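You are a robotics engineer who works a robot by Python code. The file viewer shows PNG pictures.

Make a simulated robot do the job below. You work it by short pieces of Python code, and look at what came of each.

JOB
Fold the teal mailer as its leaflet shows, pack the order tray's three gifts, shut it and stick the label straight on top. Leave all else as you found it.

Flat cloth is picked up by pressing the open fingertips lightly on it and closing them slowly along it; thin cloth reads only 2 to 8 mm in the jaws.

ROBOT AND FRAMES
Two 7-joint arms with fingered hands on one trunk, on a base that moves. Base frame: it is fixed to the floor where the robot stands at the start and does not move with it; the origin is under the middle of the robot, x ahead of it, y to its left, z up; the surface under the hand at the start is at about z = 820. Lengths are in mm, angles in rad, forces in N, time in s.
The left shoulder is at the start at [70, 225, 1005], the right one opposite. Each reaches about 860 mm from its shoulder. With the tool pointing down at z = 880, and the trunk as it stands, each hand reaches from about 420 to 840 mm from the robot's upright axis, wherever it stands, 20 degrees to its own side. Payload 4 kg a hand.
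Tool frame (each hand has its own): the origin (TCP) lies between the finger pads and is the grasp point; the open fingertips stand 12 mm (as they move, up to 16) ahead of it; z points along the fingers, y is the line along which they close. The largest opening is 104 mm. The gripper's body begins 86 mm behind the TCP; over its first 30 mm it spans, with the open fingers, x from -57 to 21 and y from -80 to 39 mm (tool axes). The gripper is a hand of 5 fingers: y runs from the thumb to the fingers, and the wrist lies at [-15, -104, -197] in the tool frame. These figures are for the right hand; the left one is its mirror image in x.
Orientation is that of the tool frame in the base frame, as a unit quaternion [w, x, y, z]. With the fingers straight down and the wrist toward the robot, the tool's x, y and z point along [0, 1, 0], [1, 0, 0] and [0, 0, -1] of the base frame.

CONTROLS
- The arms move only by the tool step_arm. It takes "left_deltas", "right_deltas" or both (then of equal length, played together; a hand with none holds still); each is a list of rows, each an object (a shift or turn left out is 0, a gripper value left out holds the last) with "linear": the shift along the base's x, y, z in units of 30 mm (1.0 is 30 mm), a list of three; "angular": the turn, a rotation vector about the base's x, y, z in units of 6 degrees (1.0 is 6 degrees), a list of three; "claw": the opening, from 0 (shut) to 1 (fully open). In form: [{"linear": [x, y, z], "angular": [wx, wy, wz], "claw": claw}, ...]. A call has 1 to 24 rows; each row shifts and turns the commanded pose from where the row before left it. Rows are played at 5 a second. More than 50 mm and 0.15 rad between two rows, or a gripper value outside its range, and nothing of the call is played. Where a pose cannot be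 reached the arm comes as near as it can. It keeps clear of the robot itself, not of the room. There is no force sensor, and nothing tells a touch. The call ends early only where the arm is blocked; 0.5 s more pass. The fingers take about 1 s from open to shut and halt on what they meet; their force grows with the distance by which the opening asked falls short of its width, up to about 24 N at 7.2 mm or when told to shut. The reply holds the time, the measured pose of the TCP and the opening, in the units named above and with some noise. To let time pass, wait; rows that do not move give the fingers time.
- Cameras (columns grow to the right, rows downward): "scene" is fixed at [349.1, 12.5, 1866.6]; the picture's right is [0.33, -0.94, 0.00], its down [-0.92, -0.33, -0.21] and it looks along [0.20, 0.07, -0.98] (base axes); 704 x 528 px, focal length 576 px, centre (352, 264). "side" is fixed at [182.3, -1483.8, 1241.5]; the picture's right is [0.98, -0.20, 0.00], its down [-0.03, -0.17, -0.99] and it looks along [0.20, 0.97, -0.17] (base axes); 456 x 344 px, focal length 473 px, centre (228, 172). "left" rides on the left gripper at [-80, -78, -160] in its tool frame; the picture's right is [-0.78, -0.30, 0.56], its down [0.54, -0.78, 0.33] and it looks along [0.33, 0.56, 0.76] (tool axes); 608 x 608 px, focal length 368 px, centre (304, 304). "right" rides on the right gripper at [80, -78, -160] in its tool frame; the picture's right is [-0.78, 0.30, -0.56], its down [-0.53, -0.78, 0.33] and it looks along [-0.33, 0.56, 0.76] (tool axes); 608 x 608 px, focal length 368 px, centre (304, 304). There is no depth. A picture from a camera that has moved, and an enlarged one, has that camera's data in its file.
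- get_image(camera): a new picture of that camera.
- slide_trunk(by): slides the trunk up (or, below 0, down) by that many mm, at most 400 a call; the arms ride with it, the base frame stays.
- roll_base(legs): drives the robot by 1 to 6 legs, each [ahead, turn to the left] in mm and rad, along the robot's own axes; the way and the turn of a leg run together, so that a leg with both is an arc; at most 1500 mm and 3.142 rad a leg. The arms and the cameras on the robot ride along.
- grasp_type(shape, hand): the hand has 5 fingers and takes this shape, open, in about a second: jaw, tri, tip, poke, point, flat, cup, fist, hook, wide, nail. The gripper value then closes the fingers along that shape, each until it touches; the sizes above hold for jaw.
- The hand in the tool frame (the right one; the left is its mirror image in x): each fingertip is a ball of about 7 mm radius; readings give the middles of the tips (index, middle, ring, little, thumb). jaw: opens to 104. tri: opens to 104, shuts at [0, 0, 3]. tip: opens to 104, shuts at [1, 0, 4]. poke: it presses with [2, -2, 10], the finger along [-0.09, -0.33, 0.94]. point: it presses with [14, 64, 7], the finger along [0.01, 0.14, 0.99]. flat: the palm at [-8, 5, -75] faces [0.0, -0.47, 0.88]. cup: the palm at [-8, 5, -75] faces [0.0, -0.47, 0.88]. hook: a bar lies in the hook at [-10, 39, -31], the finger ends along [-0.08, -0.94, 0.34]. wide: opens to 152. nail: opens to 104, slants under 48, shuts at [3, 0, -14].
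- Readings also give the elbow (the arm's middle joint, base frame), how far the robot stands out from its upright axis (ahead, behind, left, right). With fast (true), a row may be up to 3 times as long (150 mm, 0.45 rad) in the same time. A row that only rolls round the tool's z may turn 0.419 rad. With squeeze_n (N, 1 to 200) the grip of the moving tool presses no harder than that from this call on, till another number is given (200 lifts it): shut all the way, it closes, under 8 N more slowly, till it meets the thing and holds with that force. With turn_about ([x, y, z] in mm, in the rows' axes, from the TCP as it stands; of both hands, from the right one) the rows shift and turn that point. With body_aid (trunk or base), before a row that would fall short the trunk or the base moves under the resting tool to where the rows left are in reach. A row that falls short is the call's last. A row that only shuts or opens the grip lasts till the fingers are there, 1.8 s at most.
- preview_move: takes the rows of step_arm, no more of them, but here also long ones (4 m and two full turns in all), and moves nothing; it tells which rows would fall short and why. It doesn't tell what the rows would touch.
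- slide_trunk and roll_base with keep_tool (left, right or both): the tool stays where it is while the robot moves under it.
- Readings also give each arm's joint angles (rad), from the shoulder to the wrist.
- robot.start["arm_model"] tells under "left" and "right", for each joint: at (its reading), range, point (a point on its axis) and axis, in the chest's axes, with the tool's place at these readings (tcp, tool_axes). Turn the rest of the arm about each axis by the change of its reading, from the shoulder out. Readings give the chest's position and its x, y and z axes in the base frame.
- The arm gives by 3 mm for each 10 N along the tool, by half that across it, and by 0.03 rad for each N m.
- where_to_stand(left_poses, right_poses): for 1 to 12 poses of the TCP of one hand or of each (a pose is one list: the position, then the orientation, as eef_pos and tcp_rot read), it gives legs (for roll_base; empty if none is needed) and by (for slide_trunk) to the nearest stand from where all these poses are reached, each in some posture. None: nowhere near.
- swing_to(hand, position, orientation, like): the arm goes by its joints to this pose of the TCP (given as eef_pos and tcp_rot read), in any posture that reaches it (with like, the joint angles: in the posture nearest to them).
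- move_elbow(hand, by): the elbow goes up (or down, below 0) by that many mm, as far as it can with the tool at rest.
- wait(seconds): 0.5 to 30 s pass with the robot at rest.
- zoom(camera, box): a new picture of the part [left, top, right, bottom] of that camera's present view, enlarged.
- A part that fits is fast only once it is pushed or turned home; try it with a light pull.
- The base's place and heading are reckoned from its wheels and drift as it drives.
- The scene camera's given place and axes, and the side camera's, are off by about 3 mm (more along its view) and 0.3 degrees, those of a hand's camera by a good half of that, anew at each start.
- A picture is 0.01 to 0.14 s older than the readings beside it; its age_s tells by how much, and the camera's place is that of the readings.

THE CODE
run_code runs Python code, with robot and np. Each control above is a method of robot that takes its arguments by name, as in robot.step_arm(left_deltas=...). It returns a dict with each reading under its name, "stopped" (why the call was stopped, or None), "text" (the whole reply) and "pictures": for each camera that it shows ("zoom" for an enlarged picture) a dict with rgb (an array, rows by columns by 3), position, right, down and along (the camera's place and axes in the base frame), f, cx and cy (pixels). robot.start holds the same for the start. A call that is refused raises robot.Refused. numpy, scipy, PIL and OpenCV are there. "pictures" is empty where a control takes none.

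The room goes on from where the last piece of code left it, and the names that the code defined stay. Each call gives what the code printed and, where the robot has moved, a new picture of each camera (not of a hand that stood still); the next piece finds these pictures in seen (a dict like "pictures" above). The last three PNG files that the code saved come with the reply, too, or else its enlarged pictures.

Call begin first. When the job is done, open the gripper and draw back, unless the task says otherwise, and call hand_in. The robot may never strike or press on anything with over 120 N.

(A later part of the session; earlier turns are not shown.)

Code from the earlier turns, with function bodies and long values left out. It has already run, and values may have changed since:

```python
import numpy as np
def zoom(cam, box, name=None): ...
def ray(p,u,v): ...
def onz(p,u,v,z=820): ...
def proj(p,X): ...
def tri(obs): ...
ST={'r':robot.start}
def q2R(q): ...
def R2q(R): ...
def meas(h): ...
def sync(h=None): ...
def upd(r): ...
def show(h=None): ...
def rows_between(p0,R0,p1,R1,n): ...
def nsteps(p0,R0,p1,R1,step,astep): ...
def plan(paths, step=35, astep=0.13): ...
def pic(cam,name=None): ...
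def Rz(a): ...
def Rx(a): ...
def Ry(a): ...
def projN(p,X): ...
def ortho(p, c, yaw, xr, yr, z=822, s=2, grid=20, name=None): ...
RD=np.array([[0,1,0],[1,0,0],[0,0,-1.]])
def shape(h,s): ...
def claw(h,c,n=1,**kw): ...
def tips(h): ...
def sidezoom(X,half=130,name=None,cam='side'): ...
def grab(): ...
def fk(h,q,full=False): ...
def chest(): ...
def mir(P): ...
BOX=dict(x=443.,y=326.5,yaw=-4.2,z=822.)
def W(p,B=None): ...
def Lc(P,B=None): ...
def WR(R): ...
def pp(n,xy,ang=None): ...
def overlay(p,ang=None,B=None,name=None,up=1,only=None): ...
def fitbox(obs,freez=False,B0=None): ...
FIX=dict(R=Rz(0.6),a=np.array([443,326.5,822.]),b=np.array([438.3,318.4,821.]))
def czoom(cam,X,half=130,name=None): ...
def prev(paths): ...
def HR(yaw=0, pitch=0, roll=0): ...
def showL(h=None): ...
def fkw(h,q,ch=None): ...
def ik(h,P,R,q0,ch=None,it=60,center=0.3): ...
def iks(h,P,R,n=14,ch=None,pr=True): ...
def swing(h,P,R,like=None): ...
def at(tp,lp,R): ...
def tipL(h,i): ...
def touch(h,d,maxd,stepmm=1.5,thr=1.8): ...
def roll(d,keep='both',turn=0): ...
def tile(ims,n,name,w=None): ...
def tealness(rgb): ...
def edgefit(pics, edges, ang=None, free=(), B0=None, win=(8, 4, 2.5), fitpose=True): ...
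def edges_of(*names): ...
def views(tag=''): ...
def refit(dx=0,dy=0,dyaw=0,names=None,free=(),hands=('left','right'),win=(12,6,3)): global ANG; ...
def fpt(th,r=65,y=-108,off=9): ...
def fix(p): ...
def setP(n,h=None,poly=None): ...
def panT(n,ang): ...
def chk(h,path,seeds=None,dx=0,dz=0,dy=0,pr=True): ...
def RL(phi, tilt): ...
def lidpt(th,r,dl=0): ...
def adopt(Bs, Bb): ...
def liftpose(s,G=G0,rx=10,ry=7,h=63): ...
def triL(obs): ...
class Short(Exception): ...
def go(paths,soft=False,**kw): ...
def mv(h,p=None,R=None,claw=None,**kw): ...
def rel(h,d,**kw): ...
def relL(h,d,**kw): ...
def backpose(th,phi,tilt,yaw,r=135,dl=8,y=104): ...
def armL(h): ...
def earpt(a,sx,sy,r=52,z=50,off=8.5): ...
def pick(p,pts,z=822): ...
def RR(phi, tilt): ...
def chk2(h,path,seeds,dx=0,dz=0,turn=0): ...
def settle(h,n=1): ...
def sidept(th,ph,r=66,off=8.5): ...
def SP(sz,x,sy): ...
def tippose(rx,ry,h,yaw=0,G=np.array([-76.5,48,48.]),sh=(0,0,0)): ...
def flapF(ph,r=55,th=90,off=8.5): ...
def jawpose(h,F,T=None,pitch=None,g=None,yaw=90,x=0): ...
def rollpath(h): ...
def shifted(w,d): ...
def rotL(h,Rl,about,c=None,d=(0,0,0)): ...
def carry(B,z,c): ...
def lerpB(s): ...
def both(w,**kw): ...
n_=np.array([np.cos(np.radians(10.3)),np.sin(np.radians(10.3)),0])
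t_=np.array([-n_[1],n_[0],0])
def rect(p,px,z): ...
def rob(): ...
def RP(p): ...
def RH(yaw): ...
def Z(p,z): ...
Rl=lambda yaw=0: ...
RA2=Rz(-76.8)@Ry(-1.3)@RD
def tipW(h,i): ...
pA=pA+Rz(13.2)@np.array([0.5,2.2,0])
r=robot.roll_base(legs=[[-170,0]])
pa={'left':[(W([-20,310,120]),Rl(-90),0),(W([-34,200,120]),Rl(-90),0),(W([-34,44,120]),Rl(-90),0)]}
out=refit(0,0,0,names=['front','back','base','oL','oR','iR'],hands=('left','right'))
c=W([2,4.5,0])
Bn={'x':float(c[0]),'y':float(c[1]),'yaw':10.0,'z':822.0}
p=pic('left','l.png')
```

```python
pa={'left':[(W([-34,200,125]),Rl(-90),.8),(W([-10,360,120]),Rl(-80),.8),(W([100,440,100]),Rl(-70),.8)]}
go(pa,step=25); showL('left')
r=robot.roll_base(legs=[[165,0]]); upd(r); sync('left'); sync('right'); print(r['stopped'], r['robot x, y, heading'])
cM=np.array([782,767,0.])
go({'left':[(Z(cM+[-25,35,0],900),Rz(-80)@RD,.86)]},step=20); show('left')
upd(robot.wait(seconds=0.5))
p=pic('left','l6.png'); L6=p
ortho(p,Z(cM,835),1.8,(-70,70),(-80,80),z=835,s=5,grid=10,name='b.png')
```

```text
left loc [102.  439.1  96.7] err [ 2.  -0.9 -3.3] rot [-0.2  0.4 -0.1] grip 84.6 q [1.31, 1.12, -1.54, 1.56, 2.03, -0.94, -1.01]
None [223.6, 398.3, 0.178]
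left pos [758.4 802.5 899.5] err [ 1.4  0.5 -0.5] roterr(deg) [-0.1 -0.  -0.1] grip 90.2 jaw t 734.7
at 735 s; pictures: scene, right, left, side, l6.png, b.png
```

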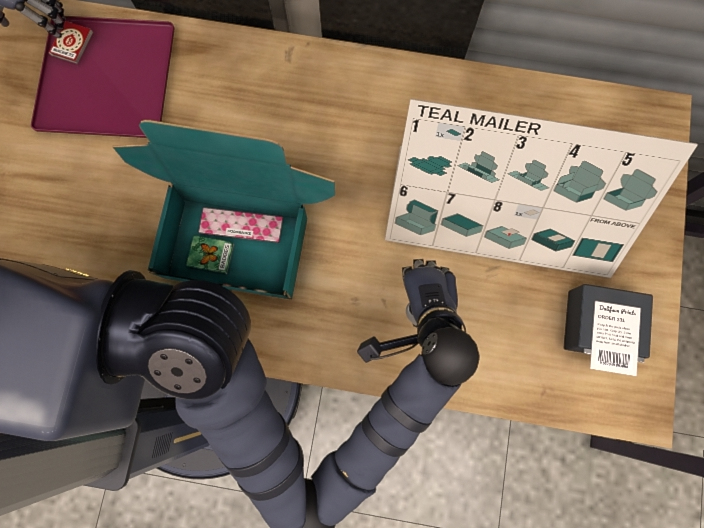

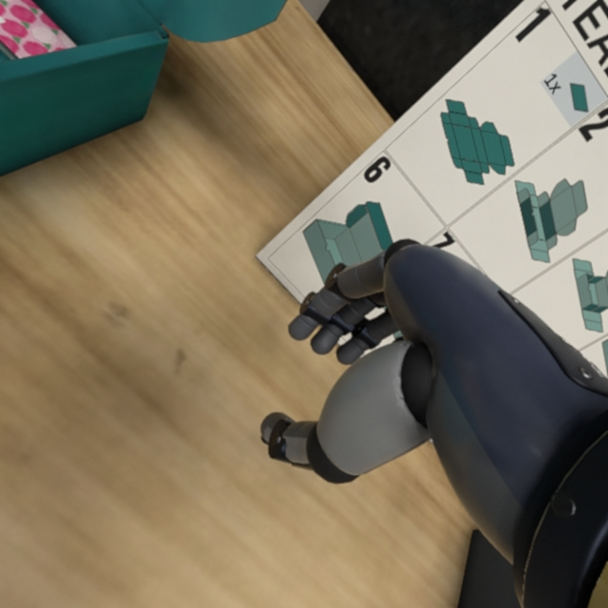

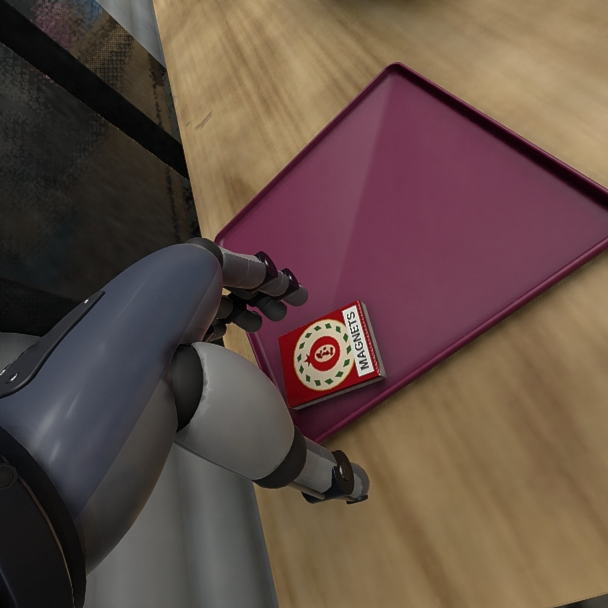

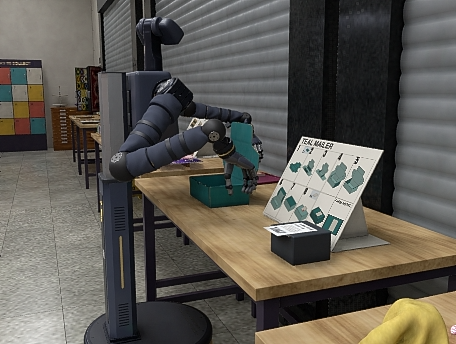

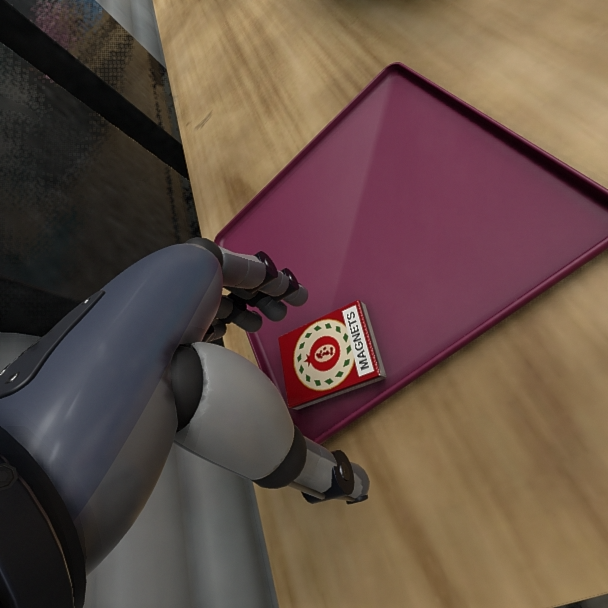

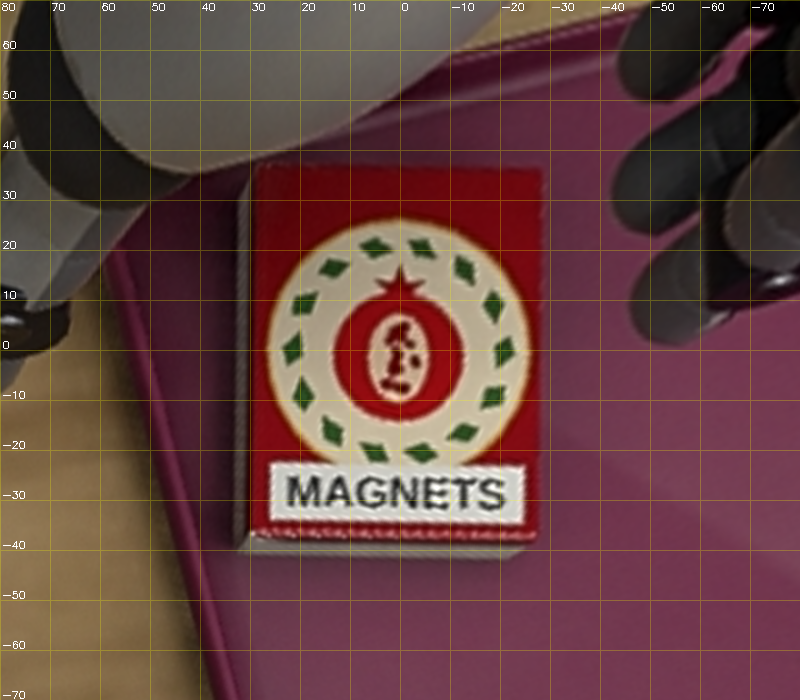

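```python
RM=Rz(-89)@Ry(-1.3)@RD
pM=cM+Rz(1.8)@np.array([3,-4.5,0])
go({'left':[(Z(pM,880),RM,.70),(Z(pM,852),RM,.70)]},step=12)
f=lambda i: np.round(Rz(-1.8)@(tipW('left',i)-cM),1)
print(f(4),f(0),f(2))
for z in (845,841,838,836,834.5,833):
    go({'left':[(Z(pM,z),RM,.70)]},step=3)
    m=meas('left')[0]; print(z,np.round(m-Z(pM,z),1), ST['r']['left_grip_width'], f(4), f(0))
    if m[2]-z>1.3: break
```

```text
[  4.6  39.3 848.6] [ -2.  -47.3 848.7] [ 31.7 -48.1 852.5]
845 [ 1.6  0.8 -1.2] 74.3 [  5.   39.8 840.5] [ -1.6 -46.8 840.6]
841 [ 0.4  0.8 -1.2] 74.3 [  3.8  39.8 836.5] [ -2.8 -46.8 836.6]
838 [-0.7 -0.4 -2.2] 74.2 [  2.6  38.7 832.5] [ -3.9 -48.  832.6]
836 [ 0.3 -0.3 -0.3] 70.4 [  3.5  38.8 832.6] [ -2.7 -47.9 832.3]
834.5 [0.2 0.  1.1] 70.2 [  3.8  39.7 832.6] [ -2.8 -47.6 832.2]
833 [ 1.3 -1.4  3.1] 75.3 [  4.2  38.3 831.4] [ -1.8 -49.  832.4]
at 741 s; pictures: scene, left, side
```

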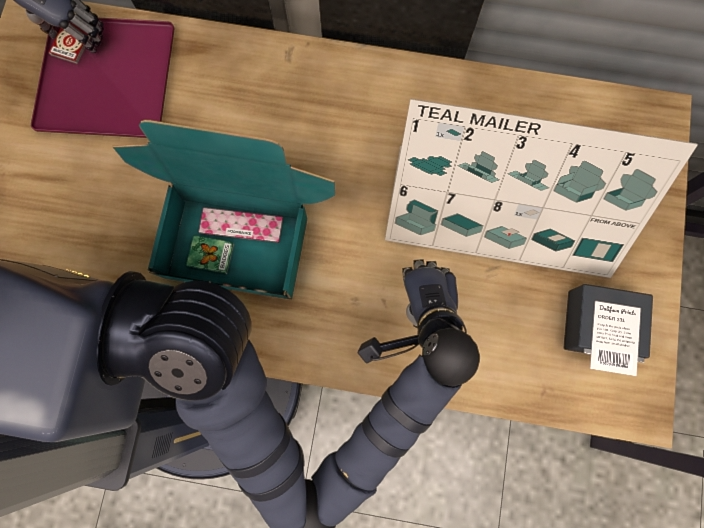

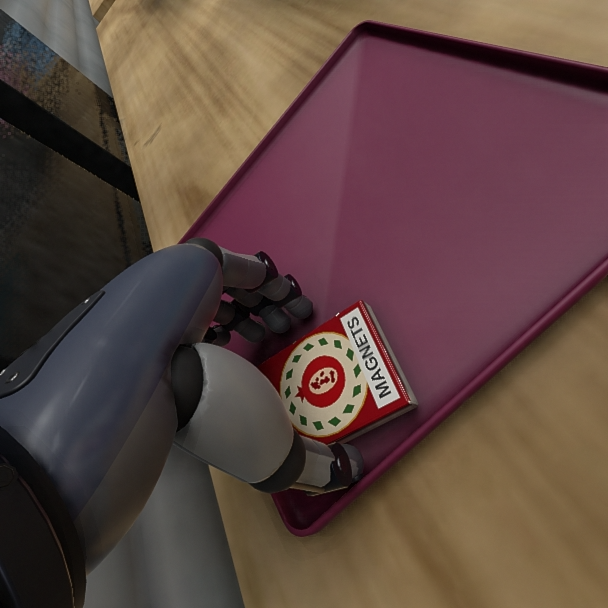

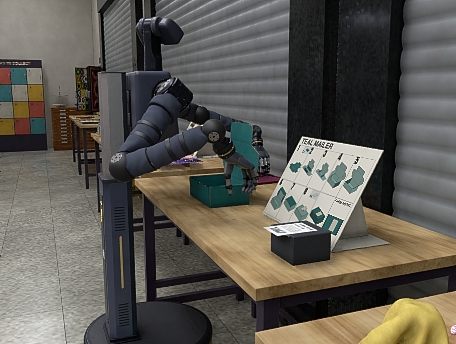

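```python
go({'left':[(Z(pM,836.5),RM,.70)]},step=3)
claw('left',0,squeeze_n=8); show('left'); print(np.round(tips('left'),1))
go({'left':[(Z(pM,850),RM,0),(Z(pM+[-5,-5,0],880),RM,0)]},step=6); show('left')
p=pic('left','l.png')
zz=meas('left')[0][2]
ortho(p,Z(meas('left')[0],zz),1,(-70,70),(-80,80),z=zz-1,s=4,grid=10,name='b.png')
czoom('side',Z(cM,860),100,'a.png')
```

```text
left pos [785.5 764.  835.6] err [ 0.4  1.4 -0.9] roterr(deg) [ 0.2 -0.1  0.3] grip 53.5 jaw t 743.0
[[ -5.3  31.7   4.2]
 [ 11.4  31.2   3.4]
 [ 28.2  30.5   1.2]
 [ 41.7  29.8 -12.6]
 [ -1.  -37.9   3.7]]
left pos [781.1 757.1 877.5] err [ 1.  -0.5 -2.5] roterr(deg) [ 0.2 -0.1  0.3] grip 51.3 jaw t 745.3
at 745 s; pictures: scene, left, side, l.png, b.png, a.png
```

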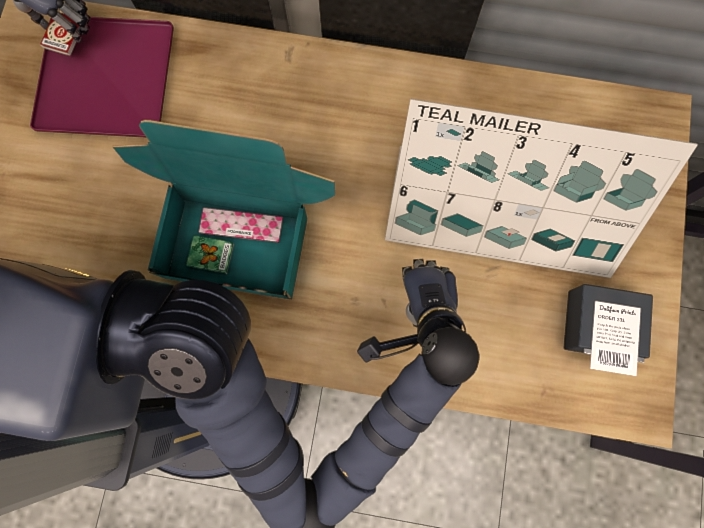

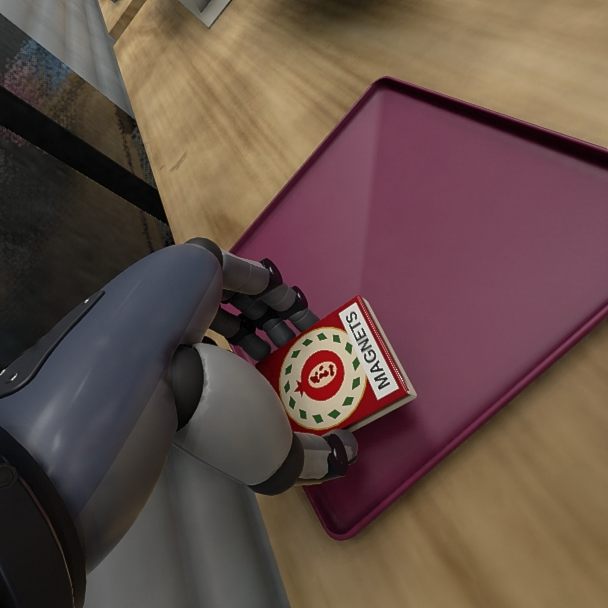

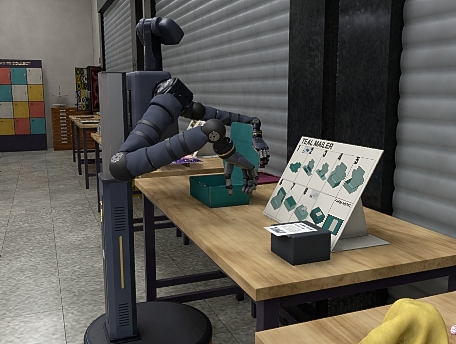

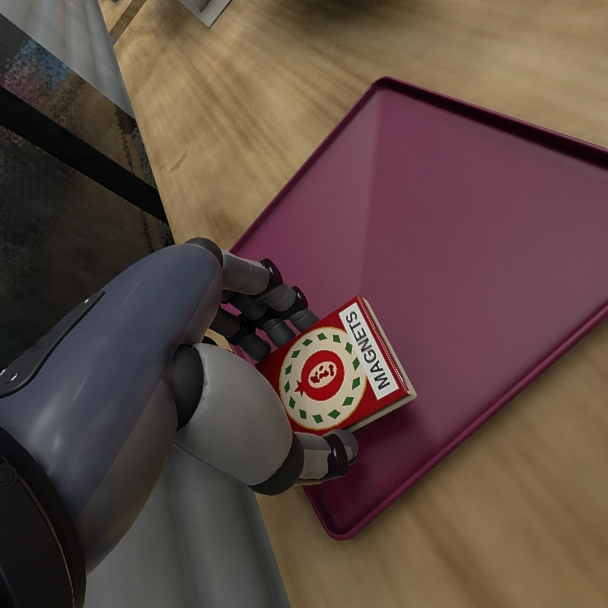

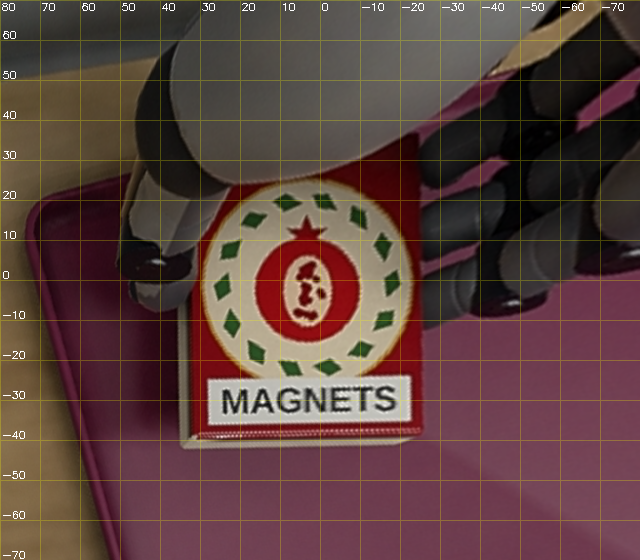

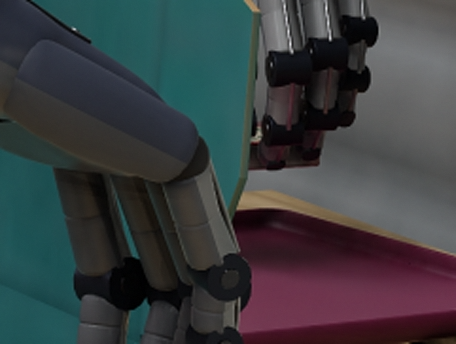

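```python
go({'left':[(Z(pM+[-15,-30,0],940),RM,0)]},step=15)
r=robot.roll_base(legs=[[-165,0]]); upd(r); sync('left'); sync('right'); print(r['stopped'], r['robot x, y, heading'])
pa={'left':[(W([-20,330,120]),Rl(-90),0),(W([-22,200,120]),Rl(-90),0),(W([-22,-45,120]),Rl(-90),0)]}
_=prev({'left':pa['left']+[(W([-22,-45,12]),Rl(-90),0)]})
go(pa,step=18); showL('left')
upd(robot.wait(seconds=0.5))
p=pic('left','l.png')
ortho(p,W([0,0,76]),BOX['yaw'],(-100,100),(-140,140),z=898,s=3,grid=10,name='b.png')
ortho(p,W([0,0,11]),BOX['yaw'],(-100,100),(-140,140),z=833,s=3,grid=10,name='c.png')
```

```text
None [55.4, 368.9, 0.178]
every row is in reach
left fingertips at the last pose, as now bent (base frame): [[494.0, 217.0, 829.0], [511.0, 220.0, 829.0], [527.0, 222.0, 833.0], [542.0, 228.0, 845.0], [488.0, 286.0, 829.0]]
left loc [-21.4 -45.2 118.6] err [ 0.6 -0.2 -1.4] rot [ 0.1  0.2 -0. ] grip 51.1 q [1.37, 0.04, -1.62, 1.57, 1.41, -0.84, -0.06]
at 757 s; pictures: scene, right, left, side, l.png, b.png, c.png
```

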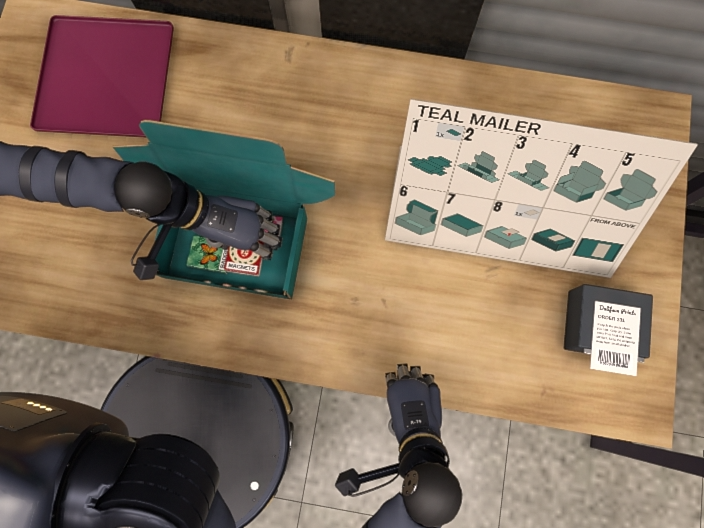

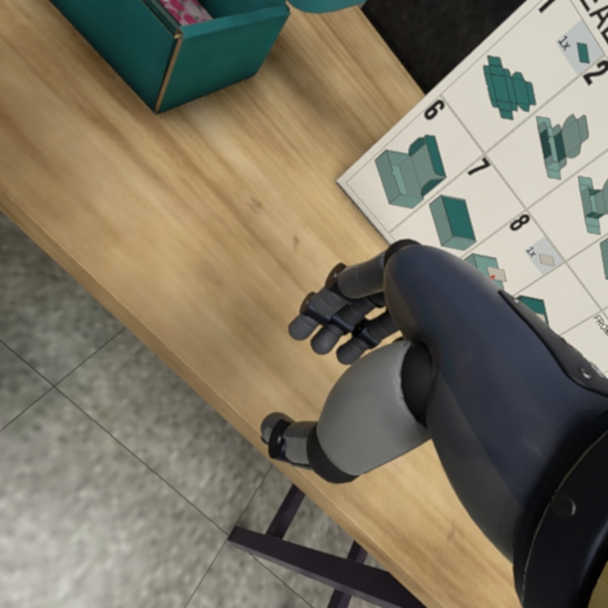

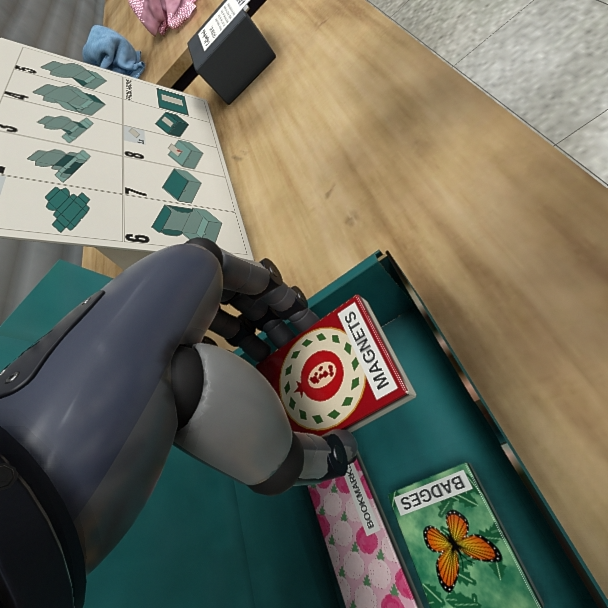

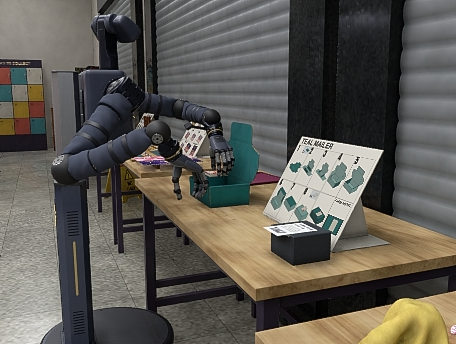

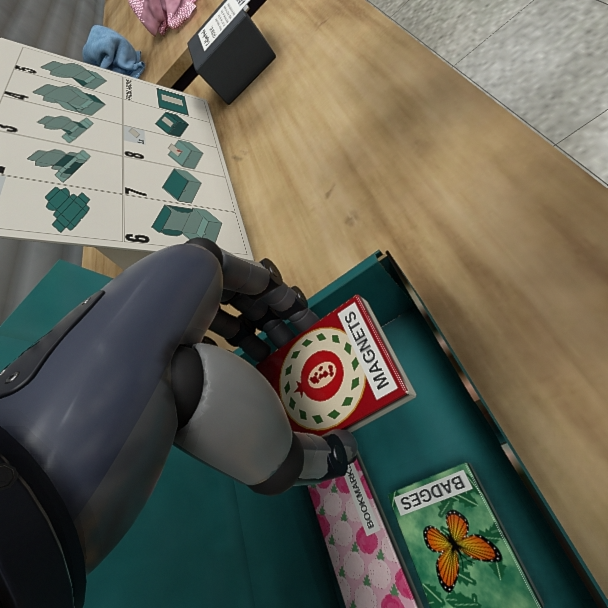

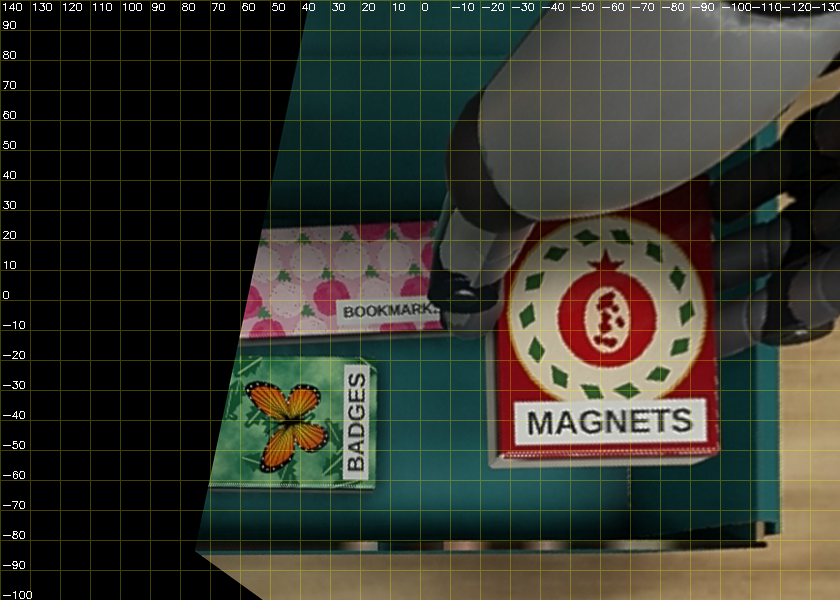

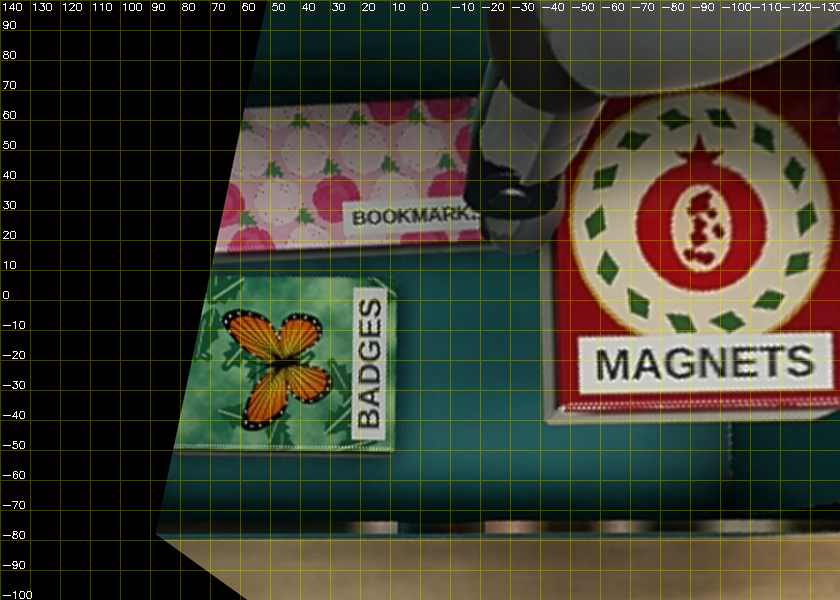

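```python
go({'left':[(W([-21,-41,95]),Rl(-90),0),(W([-21,-41,20]),Rl(-90),0)]},step=10); showL('left')
for z in (15,13,11.5):
    go({'left':[(W([-21,-41,z]),Rl(-90),0)]},step=3); showL('left')
    if Lc(meas('left')[0])[2]-z>1.3: break
go({'left':[(W([-21,-39,13]),Rl(-90),0.62)]},step=3); claw('left',0.62); showL('left')
go({'left':[(W([-21,-39,40]),Rl(-90),0.62),(W([-25,-30,125]),Rl(-90),0.62),(W([-45,120,140]),Rl(-90),0.62)]},step=14); showL('left')
czoom('scene',W([0,0,40]),190,'a.png')
```

```text
left loc [-20.5 -39.4  16.1] err [ 0.5  1.6 -3.9] rot [ 0.   0.1 -0. ] grip 50.9 q [1.21, 0.03, -1.73, 1.45, 1.32, -0.7, -0.15]
left loc [-21.  -39.3  13. ] err [-0.   1.7 -2. ] rot [ 0.   0.1 -0. ] grip 50.8 q [1.2, 0.03, -1.73, 1.44, 1.32, -0.7, -0.16]
left loc [-21.  -39.4  12.8] err [ 0.   1.6 -0.2] rot [ 0.   0.1 -0. ] grip 50.8 q [1.2, 0.03, -1.73, 1.44, 1.32, -0.7, -0.16]
left loc [-21.  -39.2  12.7] err [-0.   1.8  1.2] rot [ 0.   0.1 -0. ] grip 50.8 q [1.2, 0.03, -1.73, 1.44, 1.32, -0.7, -0.16]
left loc [-19.5 -37.1  12.8] err [ 1.5  1.9 -0.2] rot [ 0.1  0.2 -0. ] grip 67.3 q [1.2, 0.04, -1.73, 1.44, 1.32, -0.7, -0.16]
left loc [-44.  122.6 137.7] err [ 1.   2.6 -2.3] rot [ 0.   0.1 -0. ] grip 65.5 q [1.4, 0.56, -1.62, 2.04, 1.46, -0.85, -0.13]
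at 767 s; pictures: scene, left, side, a.png
```

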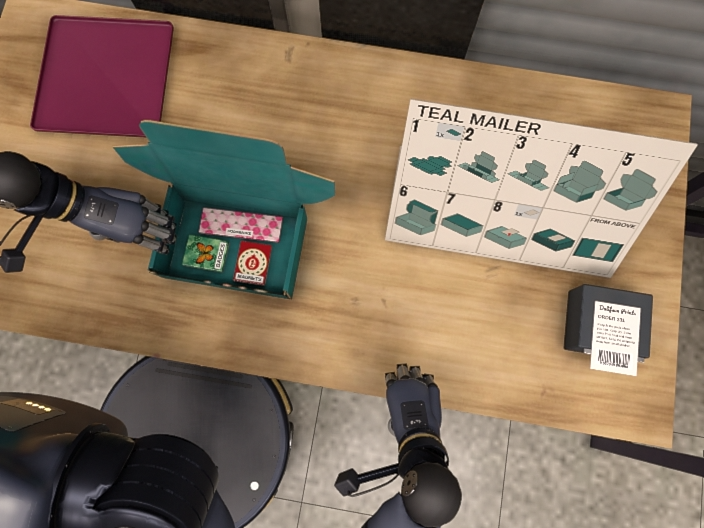

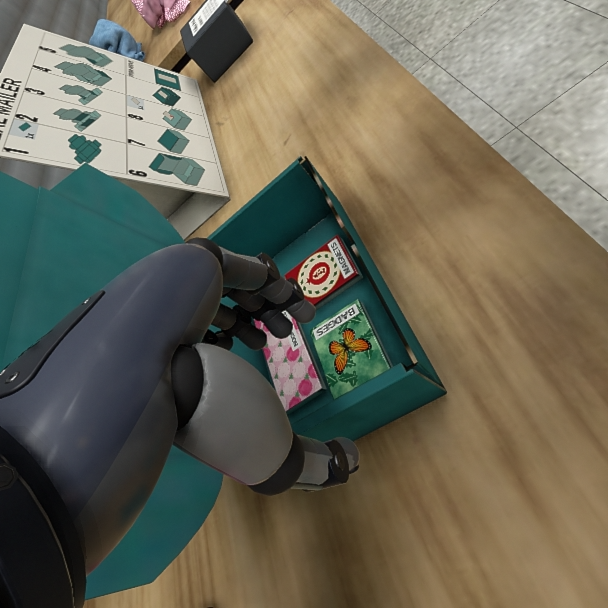

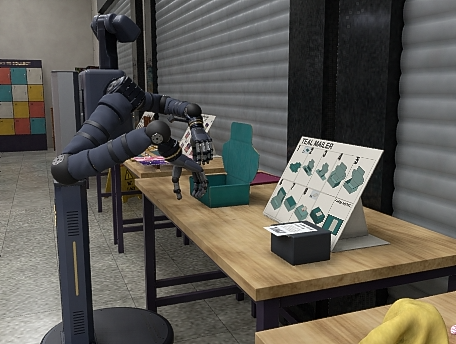

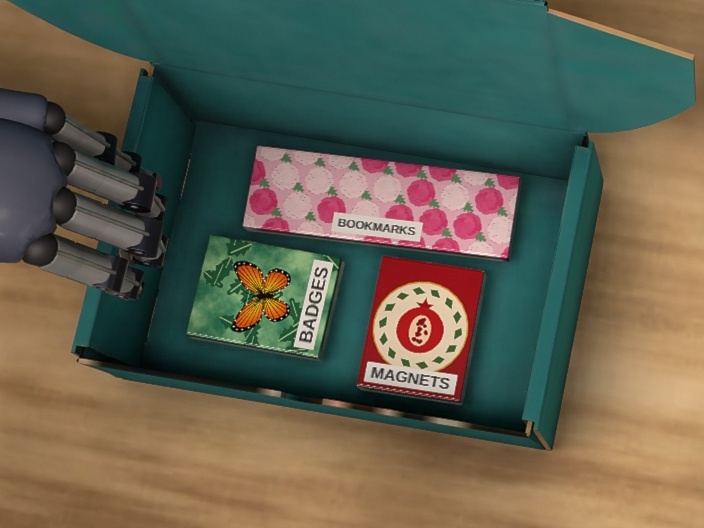

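```python
LID={'hx':84.0,'hz':75.0,'lam':-5.5}
def lidax(lam):
    l=np.radians(lam); return np.array([-np.sin(l),0,np.cos(l)]),np.array([np.cos(l),0,np.sin(l)])   # e_s, e_u (outer normal)
EY=np.array([0,1.,0])
def Hn(): return np.array([LID['hx'],0,LID['hz']])
def Rloc(ty,tz):
    ty=np.array(ty,float);tz=np.array(tz,float); return Rz(BOX['yaw'])@np.column_stack([np.cross(ty,tz),ty,tz])
def tuckpinch(phi,lag,w=52,y=0,lam=None,c=0,back=0):
    lam=LID['lam'] if lam is None else lam
    es,eu=lidax(lam); ts,tu=lidax(lam+phi); hs,hu=lidax(lam+phi-lag)
    P=Hn()+149*es+w*ts+y*EY+(3.5+back)*hs
    return (W(P),Rloc(hu,-hs),c)
def wingpinch(h,phi,lag,w=48,s=95,lam=None,c=0,back=0):
    lam=LID['lam'] if lam is None else lam
    sg=1 if h=='left' else -1; es,eu=lidax(lam); ey=sg*EY
    d=lambda a:np.cos(np.radians(a))*ey-np.sin(np.radians(a))*eu
    nn=lambda a:np.sin(np.radians(a))*ey+np.cos(np.radians(a))*eu
    P=Hn()+s*es+110.5*ey+w*d(phi)+(3.5+back)*d(phi-lag)
    return (W(P),Rloc(nn(phi-lag),-d(phi-lag)),c)
def corner(h,lam,phi,w=40,s=112,psi=112,du=0,out=0):
    sg=1 if h=='left' else -1; es,eu=lidax(lam); ey=sg*EY
    f=np.radians(phi); ps=np.radians(psi)
    T=np.array([-w*np.sin(f)+8.5*np.cos(f),110.5+w*np.cos(f)+8.5*np.sin(f)+out])
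    ty=np.array([np.sin(ps),np.cos(ps)]); tz=np.array([np.cos(ps),-np.sin(ps)])
    g=(8.5+du-T[0])/ty[0]
    M=T+ty*g/2-tz*3.5
    v=lambda a:a[0]*eu+a[1]*ey
    return (W(Hn()+s*es+v(M)),Rloc(v(ty),v(tz)),float(np.clip((g-15)/102,0,1)))
def frontgrip(lam,phi,w=35,y=0,pitch=40,sf=125):
    es,eu=lidax(lam); ts,tu=lidax(lam+phi)
    T=Hn()+149*es+w*ts+8.5*tu; F=Hn()+sf*es+8.5*eu
    ty=(F-T)/np.linalg.norm(F-T); g=np.linalg.norm(F-T); tz=np.array([ty[2],0,-ty[0]])
    return (W((F+T)/2-3.5*tz+y*EY),Rloc(ty,tz),float(np.clip((g-15)/102,0,1)))
o,hd=rob(); print(o@n_,o@t_,hd)
PT=[tuckpinch(0,0,back=50)]+[tuckpinch(f,min(25,f*0.4)) for f in (0,30,60,100)]
PWg={h:[wingpinch(h,0,0,back=50)]+[wingpinch(h,f,min(27,f*0.45)) for f in (0,30,60,92)]+[wingpinch(h,60,27,back=70),corner(h,-5,55,out=70),corner(h,-5,55),corner(h,-5,98),corner(h,25,98),corner(h,55,98)] for h in ('left','right')}
PF=[frontgrip(55,70),frontgrip(65,100),frontgrip(78,95)]
for dx,dz in ((-60,0),(-60,80),(-120,0),(0,80),(-120,80)):
    print('---',dx,dz)
    for nm,h,pp_ in (('tuck','left',PT),('wing','left',PWg['left']),('front','left',PF)):
        res=chk(h,pp_,dx=dx,dz=dz,dy=-152,pr=False)
        for m,ms,qs,els in [r_ for r_ in res if r_[2][0][1]<1.57][:2]: print(nm,np.round(ms,2).tolist(),'el',round(min(els)),np.round(qs[0],2).tolist(),np.round(qs[-1],2).tolist())
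```

```text
120.58363698324456 353.1300560585195 10.198648753328653
--- -60 0
tuck [0.47, 0.5, 0.43, 0.23, 0.53] el 94 [1.79, 0.26, -1.47, 1.44, 1.25, -1.54, 1.16] [0.28, 0.2, -0.98, 1.98, -1.32, -1.03, 1.29]
tuck [0.65, 0.68, 0.64, 0.29, -1.0] el 482 [1.96, 0.26, -1.72, 1.44, -1.7, 1.36, -1.94] [1.88, -0.32, -2.57, 1.99, -2.82, 2.01, -0.34]
wing [0.79, 0.76, 0.66, 0.43, 0.33, 0.35, 0.28, 0.35, 0.4, 0.92, 0.95] el 77 [0.3, 0.39, 0.11, 1.43, 1.74, -1.12, 0.34] [0.67, 0.84, -1.17, 1.39, -0.01, 1.06, 1.6]
wing [0.59, 0.72, 0.66, 0.43, 0.33, 0.35, 0.28, 0.35, 0.4, 0.92, 0.95] el 77 [1.08, 1.06, -1.63, 1.43, 0.47, 0.66, 2.41] [0.67, 0.84, -1.17, 1.39, -0.01, 1.06, 1.6]
front [0.23, 0.3, 0.41] el 76 [1.31, 0.36, -1.57, 2.17, 0.57, -1.78, 1.69] [-0.06, 0.19, -0.99, 2.1, -1.15, -1.11, 1.1]
front [0.05, 0.3, 0.41] el 75 [0.46, 0.0, -0.82, 2.17, -0.22, -1.96, 0.71] [-0.06, 0.19, -0.99, 2.1, -1.15, -1.11, 1.1]
--- -60 80
tuck [0.52, 0.54, 0.41, 0.47, 0.64] el 171 [1.61, 0.28, -1.48, 1.51, 1.09, -1.49, 1.22] [0.24, 0.23, -1.04, 1.78, -1.5, -1.05, 1.59]
tuck [0.67, 0.68, 0.49, 0.12, -1.0] el 484 [1.84, 0.27, -1.78, 1.51, -1.84, 1.28, -1.84] [1.62, -0.33, -2.57, 1.8, -2.86, 2.01, -0.35]
wing [0.48, 0.56, 0.87, 0.43, 0.06, 0.57, 0.29, 0.34, 0.36, 0.34, 0.26] el 262 [1.11, 0.89, -1.93, 1.2, -2.38, -0.87, -0.96] [0.99, 0.69, -1.92, 1.09, -2.6, -1.3, -1.95]
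wing [0.7, 0.66, 0.69, 0.65, -1.0, 0.57, 0.35, 0.41, 0.45, 0.97, 0.78] el 168 [0.3, 0.3, 0.16, 1.2, 1.75, -1.19, 0.08] [0.59, 0.67, -1.13, 1.09, -0.09, 1.23, 1.53]
front [0.3, 0.49, 0.63] el 156 [0.29, 0.07, -0.84, 2.08, -0.3, -1.7, 0.76] [-0.07, 0.23, -1.02, 1.87, -1.29, -1.05, 1.4]
front [0.27, 0.49, 0.63] el 156 [0.38, 0.14, -0.93, 2.08, -0.22, -1.73, 0.87] [-0.07, 0.23, -1.02, 1.87, -1.29, -1.05, 1.4]
--- -120 0
tuck [0.5, 0.54, 0.51, 0.4, 0.59] el 110 [1.72, 0.16, -1.38, 1.14, 1.16, -1.51, 0.95] [0.42, 0.19, -0.95, 1.82, -1.24, -0.99, 1.37]
tuck [0.56, 0.59, 0.69, 0.24, -1.0] el 479 [1.9, 0.16, -1.71, 1.14, -1.7, 1.32, -2.14] [1.86, -0.24, -2.57, 1.83, -2.86, 1.92, -0.41]
wing [0.45, 0.54, 0.87, 0.4, 0.21, 0.47, 0.3, 0.33, 0.36, 0.35, 0.29] el 276 [1.34, 0.85, -2.02, 1.15, -2.41, -0.82, -0.77] [1.18, 0.69, -1.94, 1.11, -2.57, -1.26, -1.79]
wing [0.74, 0.7, 0.82, 0.62, 0.3, 0.52, 0.18, 0.23, 0.28, 0.83, 0.83] el 77 [0.51, 0.34, 0.1, 1.15, 1.69, -1.17, 0.25] [0.79, 0.69, -1.18, 1.11, -0.04, 1.17, 1.67]
front [0.34, 0.43, 0.52] el 79 [1.25, 0.37, -1.46, 2.0, 0.54, -1.67, 1.5] [0.09, 0.17, -0.93, 1.99, -1.02, -1.08, 1.09]
front [0.26, 0.43, 0.52] el 79 [1.1, 0.34, -1.3, 2.0, 0.43, -1.74, 1.36] [0.09, 0.17, -0.92, 1.99, -1.02, -1.08, 1.09]
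--- 0 80
tuck [0.48, 0.49, 0.29, 0.31, 0.6] el 164 [1.68, 0.34, -1.54, 1.75, 1.14, -1.52, 1.41] [0.12, 0.26, -1.09, 1.91, -1.59, -1.1, 1.54]
tuck [0.68, 0.71, 0.44, 0.23, -1.0] el 478 [1.88, 0.32, -1.79, 1.75, -1.85, 1.33, -1.66] [1.6, -0.4, -2.57, 1.95, -2.79, 2.01, -0.26]
wing [0.78, 0.9, 0.69, 0.5, -1.0, 0.44, 0.45, 0.52, 0.57, 1.07, 0.87] el 180 [0.75, 1.06, -1.46, 1.44, 0.48, 0.72, 2.22] [0.45, 0.8, -1.11, 1.34, -0.07, 1.13, 1.45]
wing [0.73, 0.7, 0.69, 0.5, -1.0, 0.44, 0.45, 0.52, 0.57, 1.07, 0.87] el 171 [0.09, 0.33, 0.19, 1.44, 1.8, -1.16, 0.13] [0.45, 0.8, -1.11, 1.34, -0.07, 1.13, 1.45]
front [0.29, 0.4, 0.57] el 155 [0.03, -0.02, -0.84, 2.23, -0.52, -1.69, 0.61] [-0.18, 0.27, -1.1, 1.94, -1.41, -1.12, 1.44]
--- -120 80
tuck [0.56, 0.59, 0.53, 0.57, 0.6] el 185 [1.56, 0.18, -1.39, 1.22, 1.03, -1.44, 1.01] [0.38, 0.2, -1.02, 1.63, -1.43, -1.01, 1.66]
tuck [0.58, 0.59, 0.51, 0.07, -1.0] el 486 [1.78, 0.18, -1.76, 1.22, -1.81, 1.23, -2.04] [1.63, -0.27, -2.57, 1.64, -2.86, 1.94, -0.38]
wing [0.65, 0.61, 0.64, 0.7, -1.0, 0.73, -1.0, -1.0, -1.0, -1.0, -1.0] el 169 [0.54, 0.25, 0.21, 0.87, 1.65, -1.25, -0.03] [0.19, -0.3, -1.77, 0.03, -1.18, 2.01, -2.29]
wing [0.51, 0.6, 1.09, 0.71, -1.0, 0.73, -1.0, -1.0, -1.0, -1.0, -1.0] el 170 [0.97, 0.73, -1.55, 0.87, 0.36, 0.89, 2.49] [0.19, -0.3, -1.78, 0.03, -1.19, 2.01, -2.3]
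front [0.36, 0.57, 0.59] el 159 [0.7, 0.27, -1.1, 1.91, 0.07, -1.64, 1.11] [0.06, 0.19, -0.96, 1.77, -1.18, -0.99, 1.38]
front [0.32, -1.0, -1.0] el 426 [1.53, 0.28, -2.0, 1.91, -2.54, 1.35, -1.23] [1.44, -0.22, -2.57, 1.77, -2.86, 1.84, -0.42]
at 767 s; pictures: none, as the robot has not moved
```

```python
go({'left':[(W([-80,200,150]),Rl(-70),0.4),(RP([380,200,970]),RH(-40),0.4)],'right':[(RP([230,-470,970]),RH(15),0.4),(RP([300,-400,980]),RH(30),0.4)]},step=25)
showL('left'); showL('right')
r=robot.roll_base(legs=[[-130,0],[0,0.7],[-236,0],[0,-0.7-0.003],[250,0]]); upd(r); sync('left'); sync('right'); print(r['stopped'], r['robot x, y, heading'])
o,hd=rob(); print(o@n_,o@t_,hd, Lc(o))
r=robot.slide_trunk(by=40); upd(r); sync('left'); sync('right'); print(r['chest position'])
showL('left'); showL('right')
```

```text
left loc [-51.2 355.2 149.6] err [2.  3.9 1.6] rot [-0.4 -0.1  0.2] grip 42.1 q [1.34, 1.38, -1.57, 2.46, 1.07, -0.88, 0.52]
right loc [-127.5 -247.8  156.3] err [ 3.7  1.2 -1.7] rot [-0.3 -0.1  0. ] grip 40.6 q [-0.64, 0.74, 0.97, 2.36, 1.44, -1.49, -0.4]
None [18.6, 213.1, 0.165]
56.40301374685798 206.34018038247362 9.453803619658583 [-495.9    2.8 -822. ]
[23.8, 210.6, 1263.1]
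left loc [-110.   196.8  188.6] err [0. 0. 0.] rot [0. 0. 0.] grip 42.1 q [1.33, 1.38, -1.56, 2.46, 1.06, -0.88, 0.52]
right loc [-198.3 -402.   196.2] err [0. 0. 0.] rot [0. 0. 0.] grip 40.6 q [-0.64, 0.74, 0.96, 2.35, 1.43, -1.49, -0.4]
at 779 s; pictures: scene, right, left, side
```

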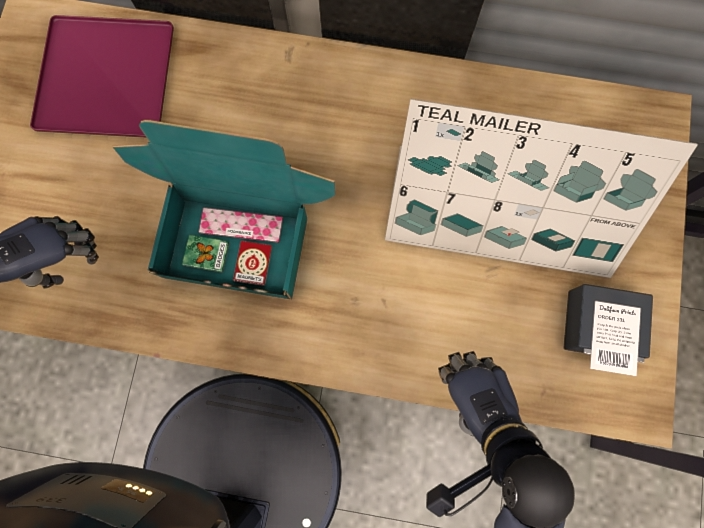

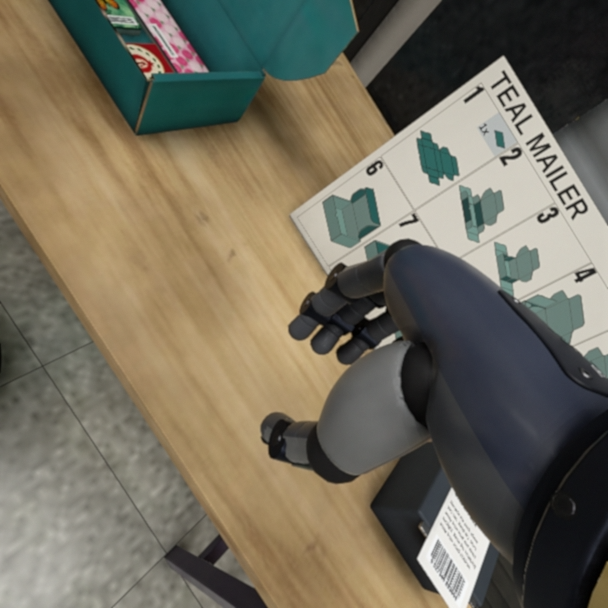

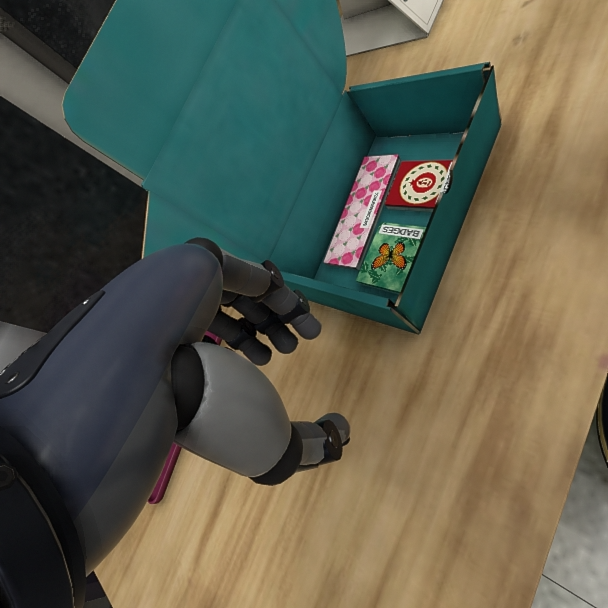

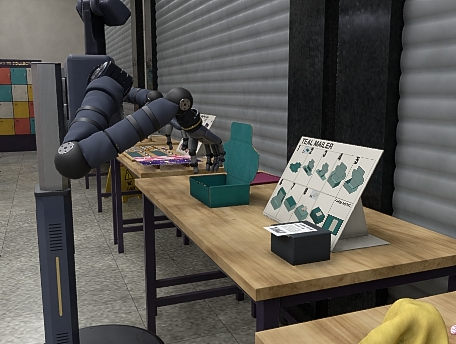

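```python
go({'left':[(W([-90,230,170]),HR(-40),0.4)],'right':[(W([-90,-230,170]),HR(40),0.4)]},step=25)
showL('left'); showL('right'); upd(robot.wait(seconds=0.5))
pl=pic('left','l.png'); pr_=pic('right','r.png')
overlay(pl,None,None,'a.png',2,['front','back','lid','tuck','wL','wR','sL','sR'])
overlay(pr_,None,None,'b.png',2,['front','back','lid','tuck','wL','wR','sL','sR'])
```

```text
left loc [-92.4 229.7 172. ] err [-2.4 -0.3  2. ] rot [-0.2 -0.1 -0.2] grip 42.1 q [1.3, 1.43, -1.58, 2.36, 1.14, -0.78, 0.36]
right loc [ -87.4 -231.4  172.7] err [ 2.6 -1.4  2.7] rot [ 0.1 -0.   0. ] grip 40.6 q [0.15, 0.98, -0.18, 2.34, 1.08, -1.31, 0.07]
at 782 s; pictures: scene, right, left, side, r.png, a.png, b.png
```

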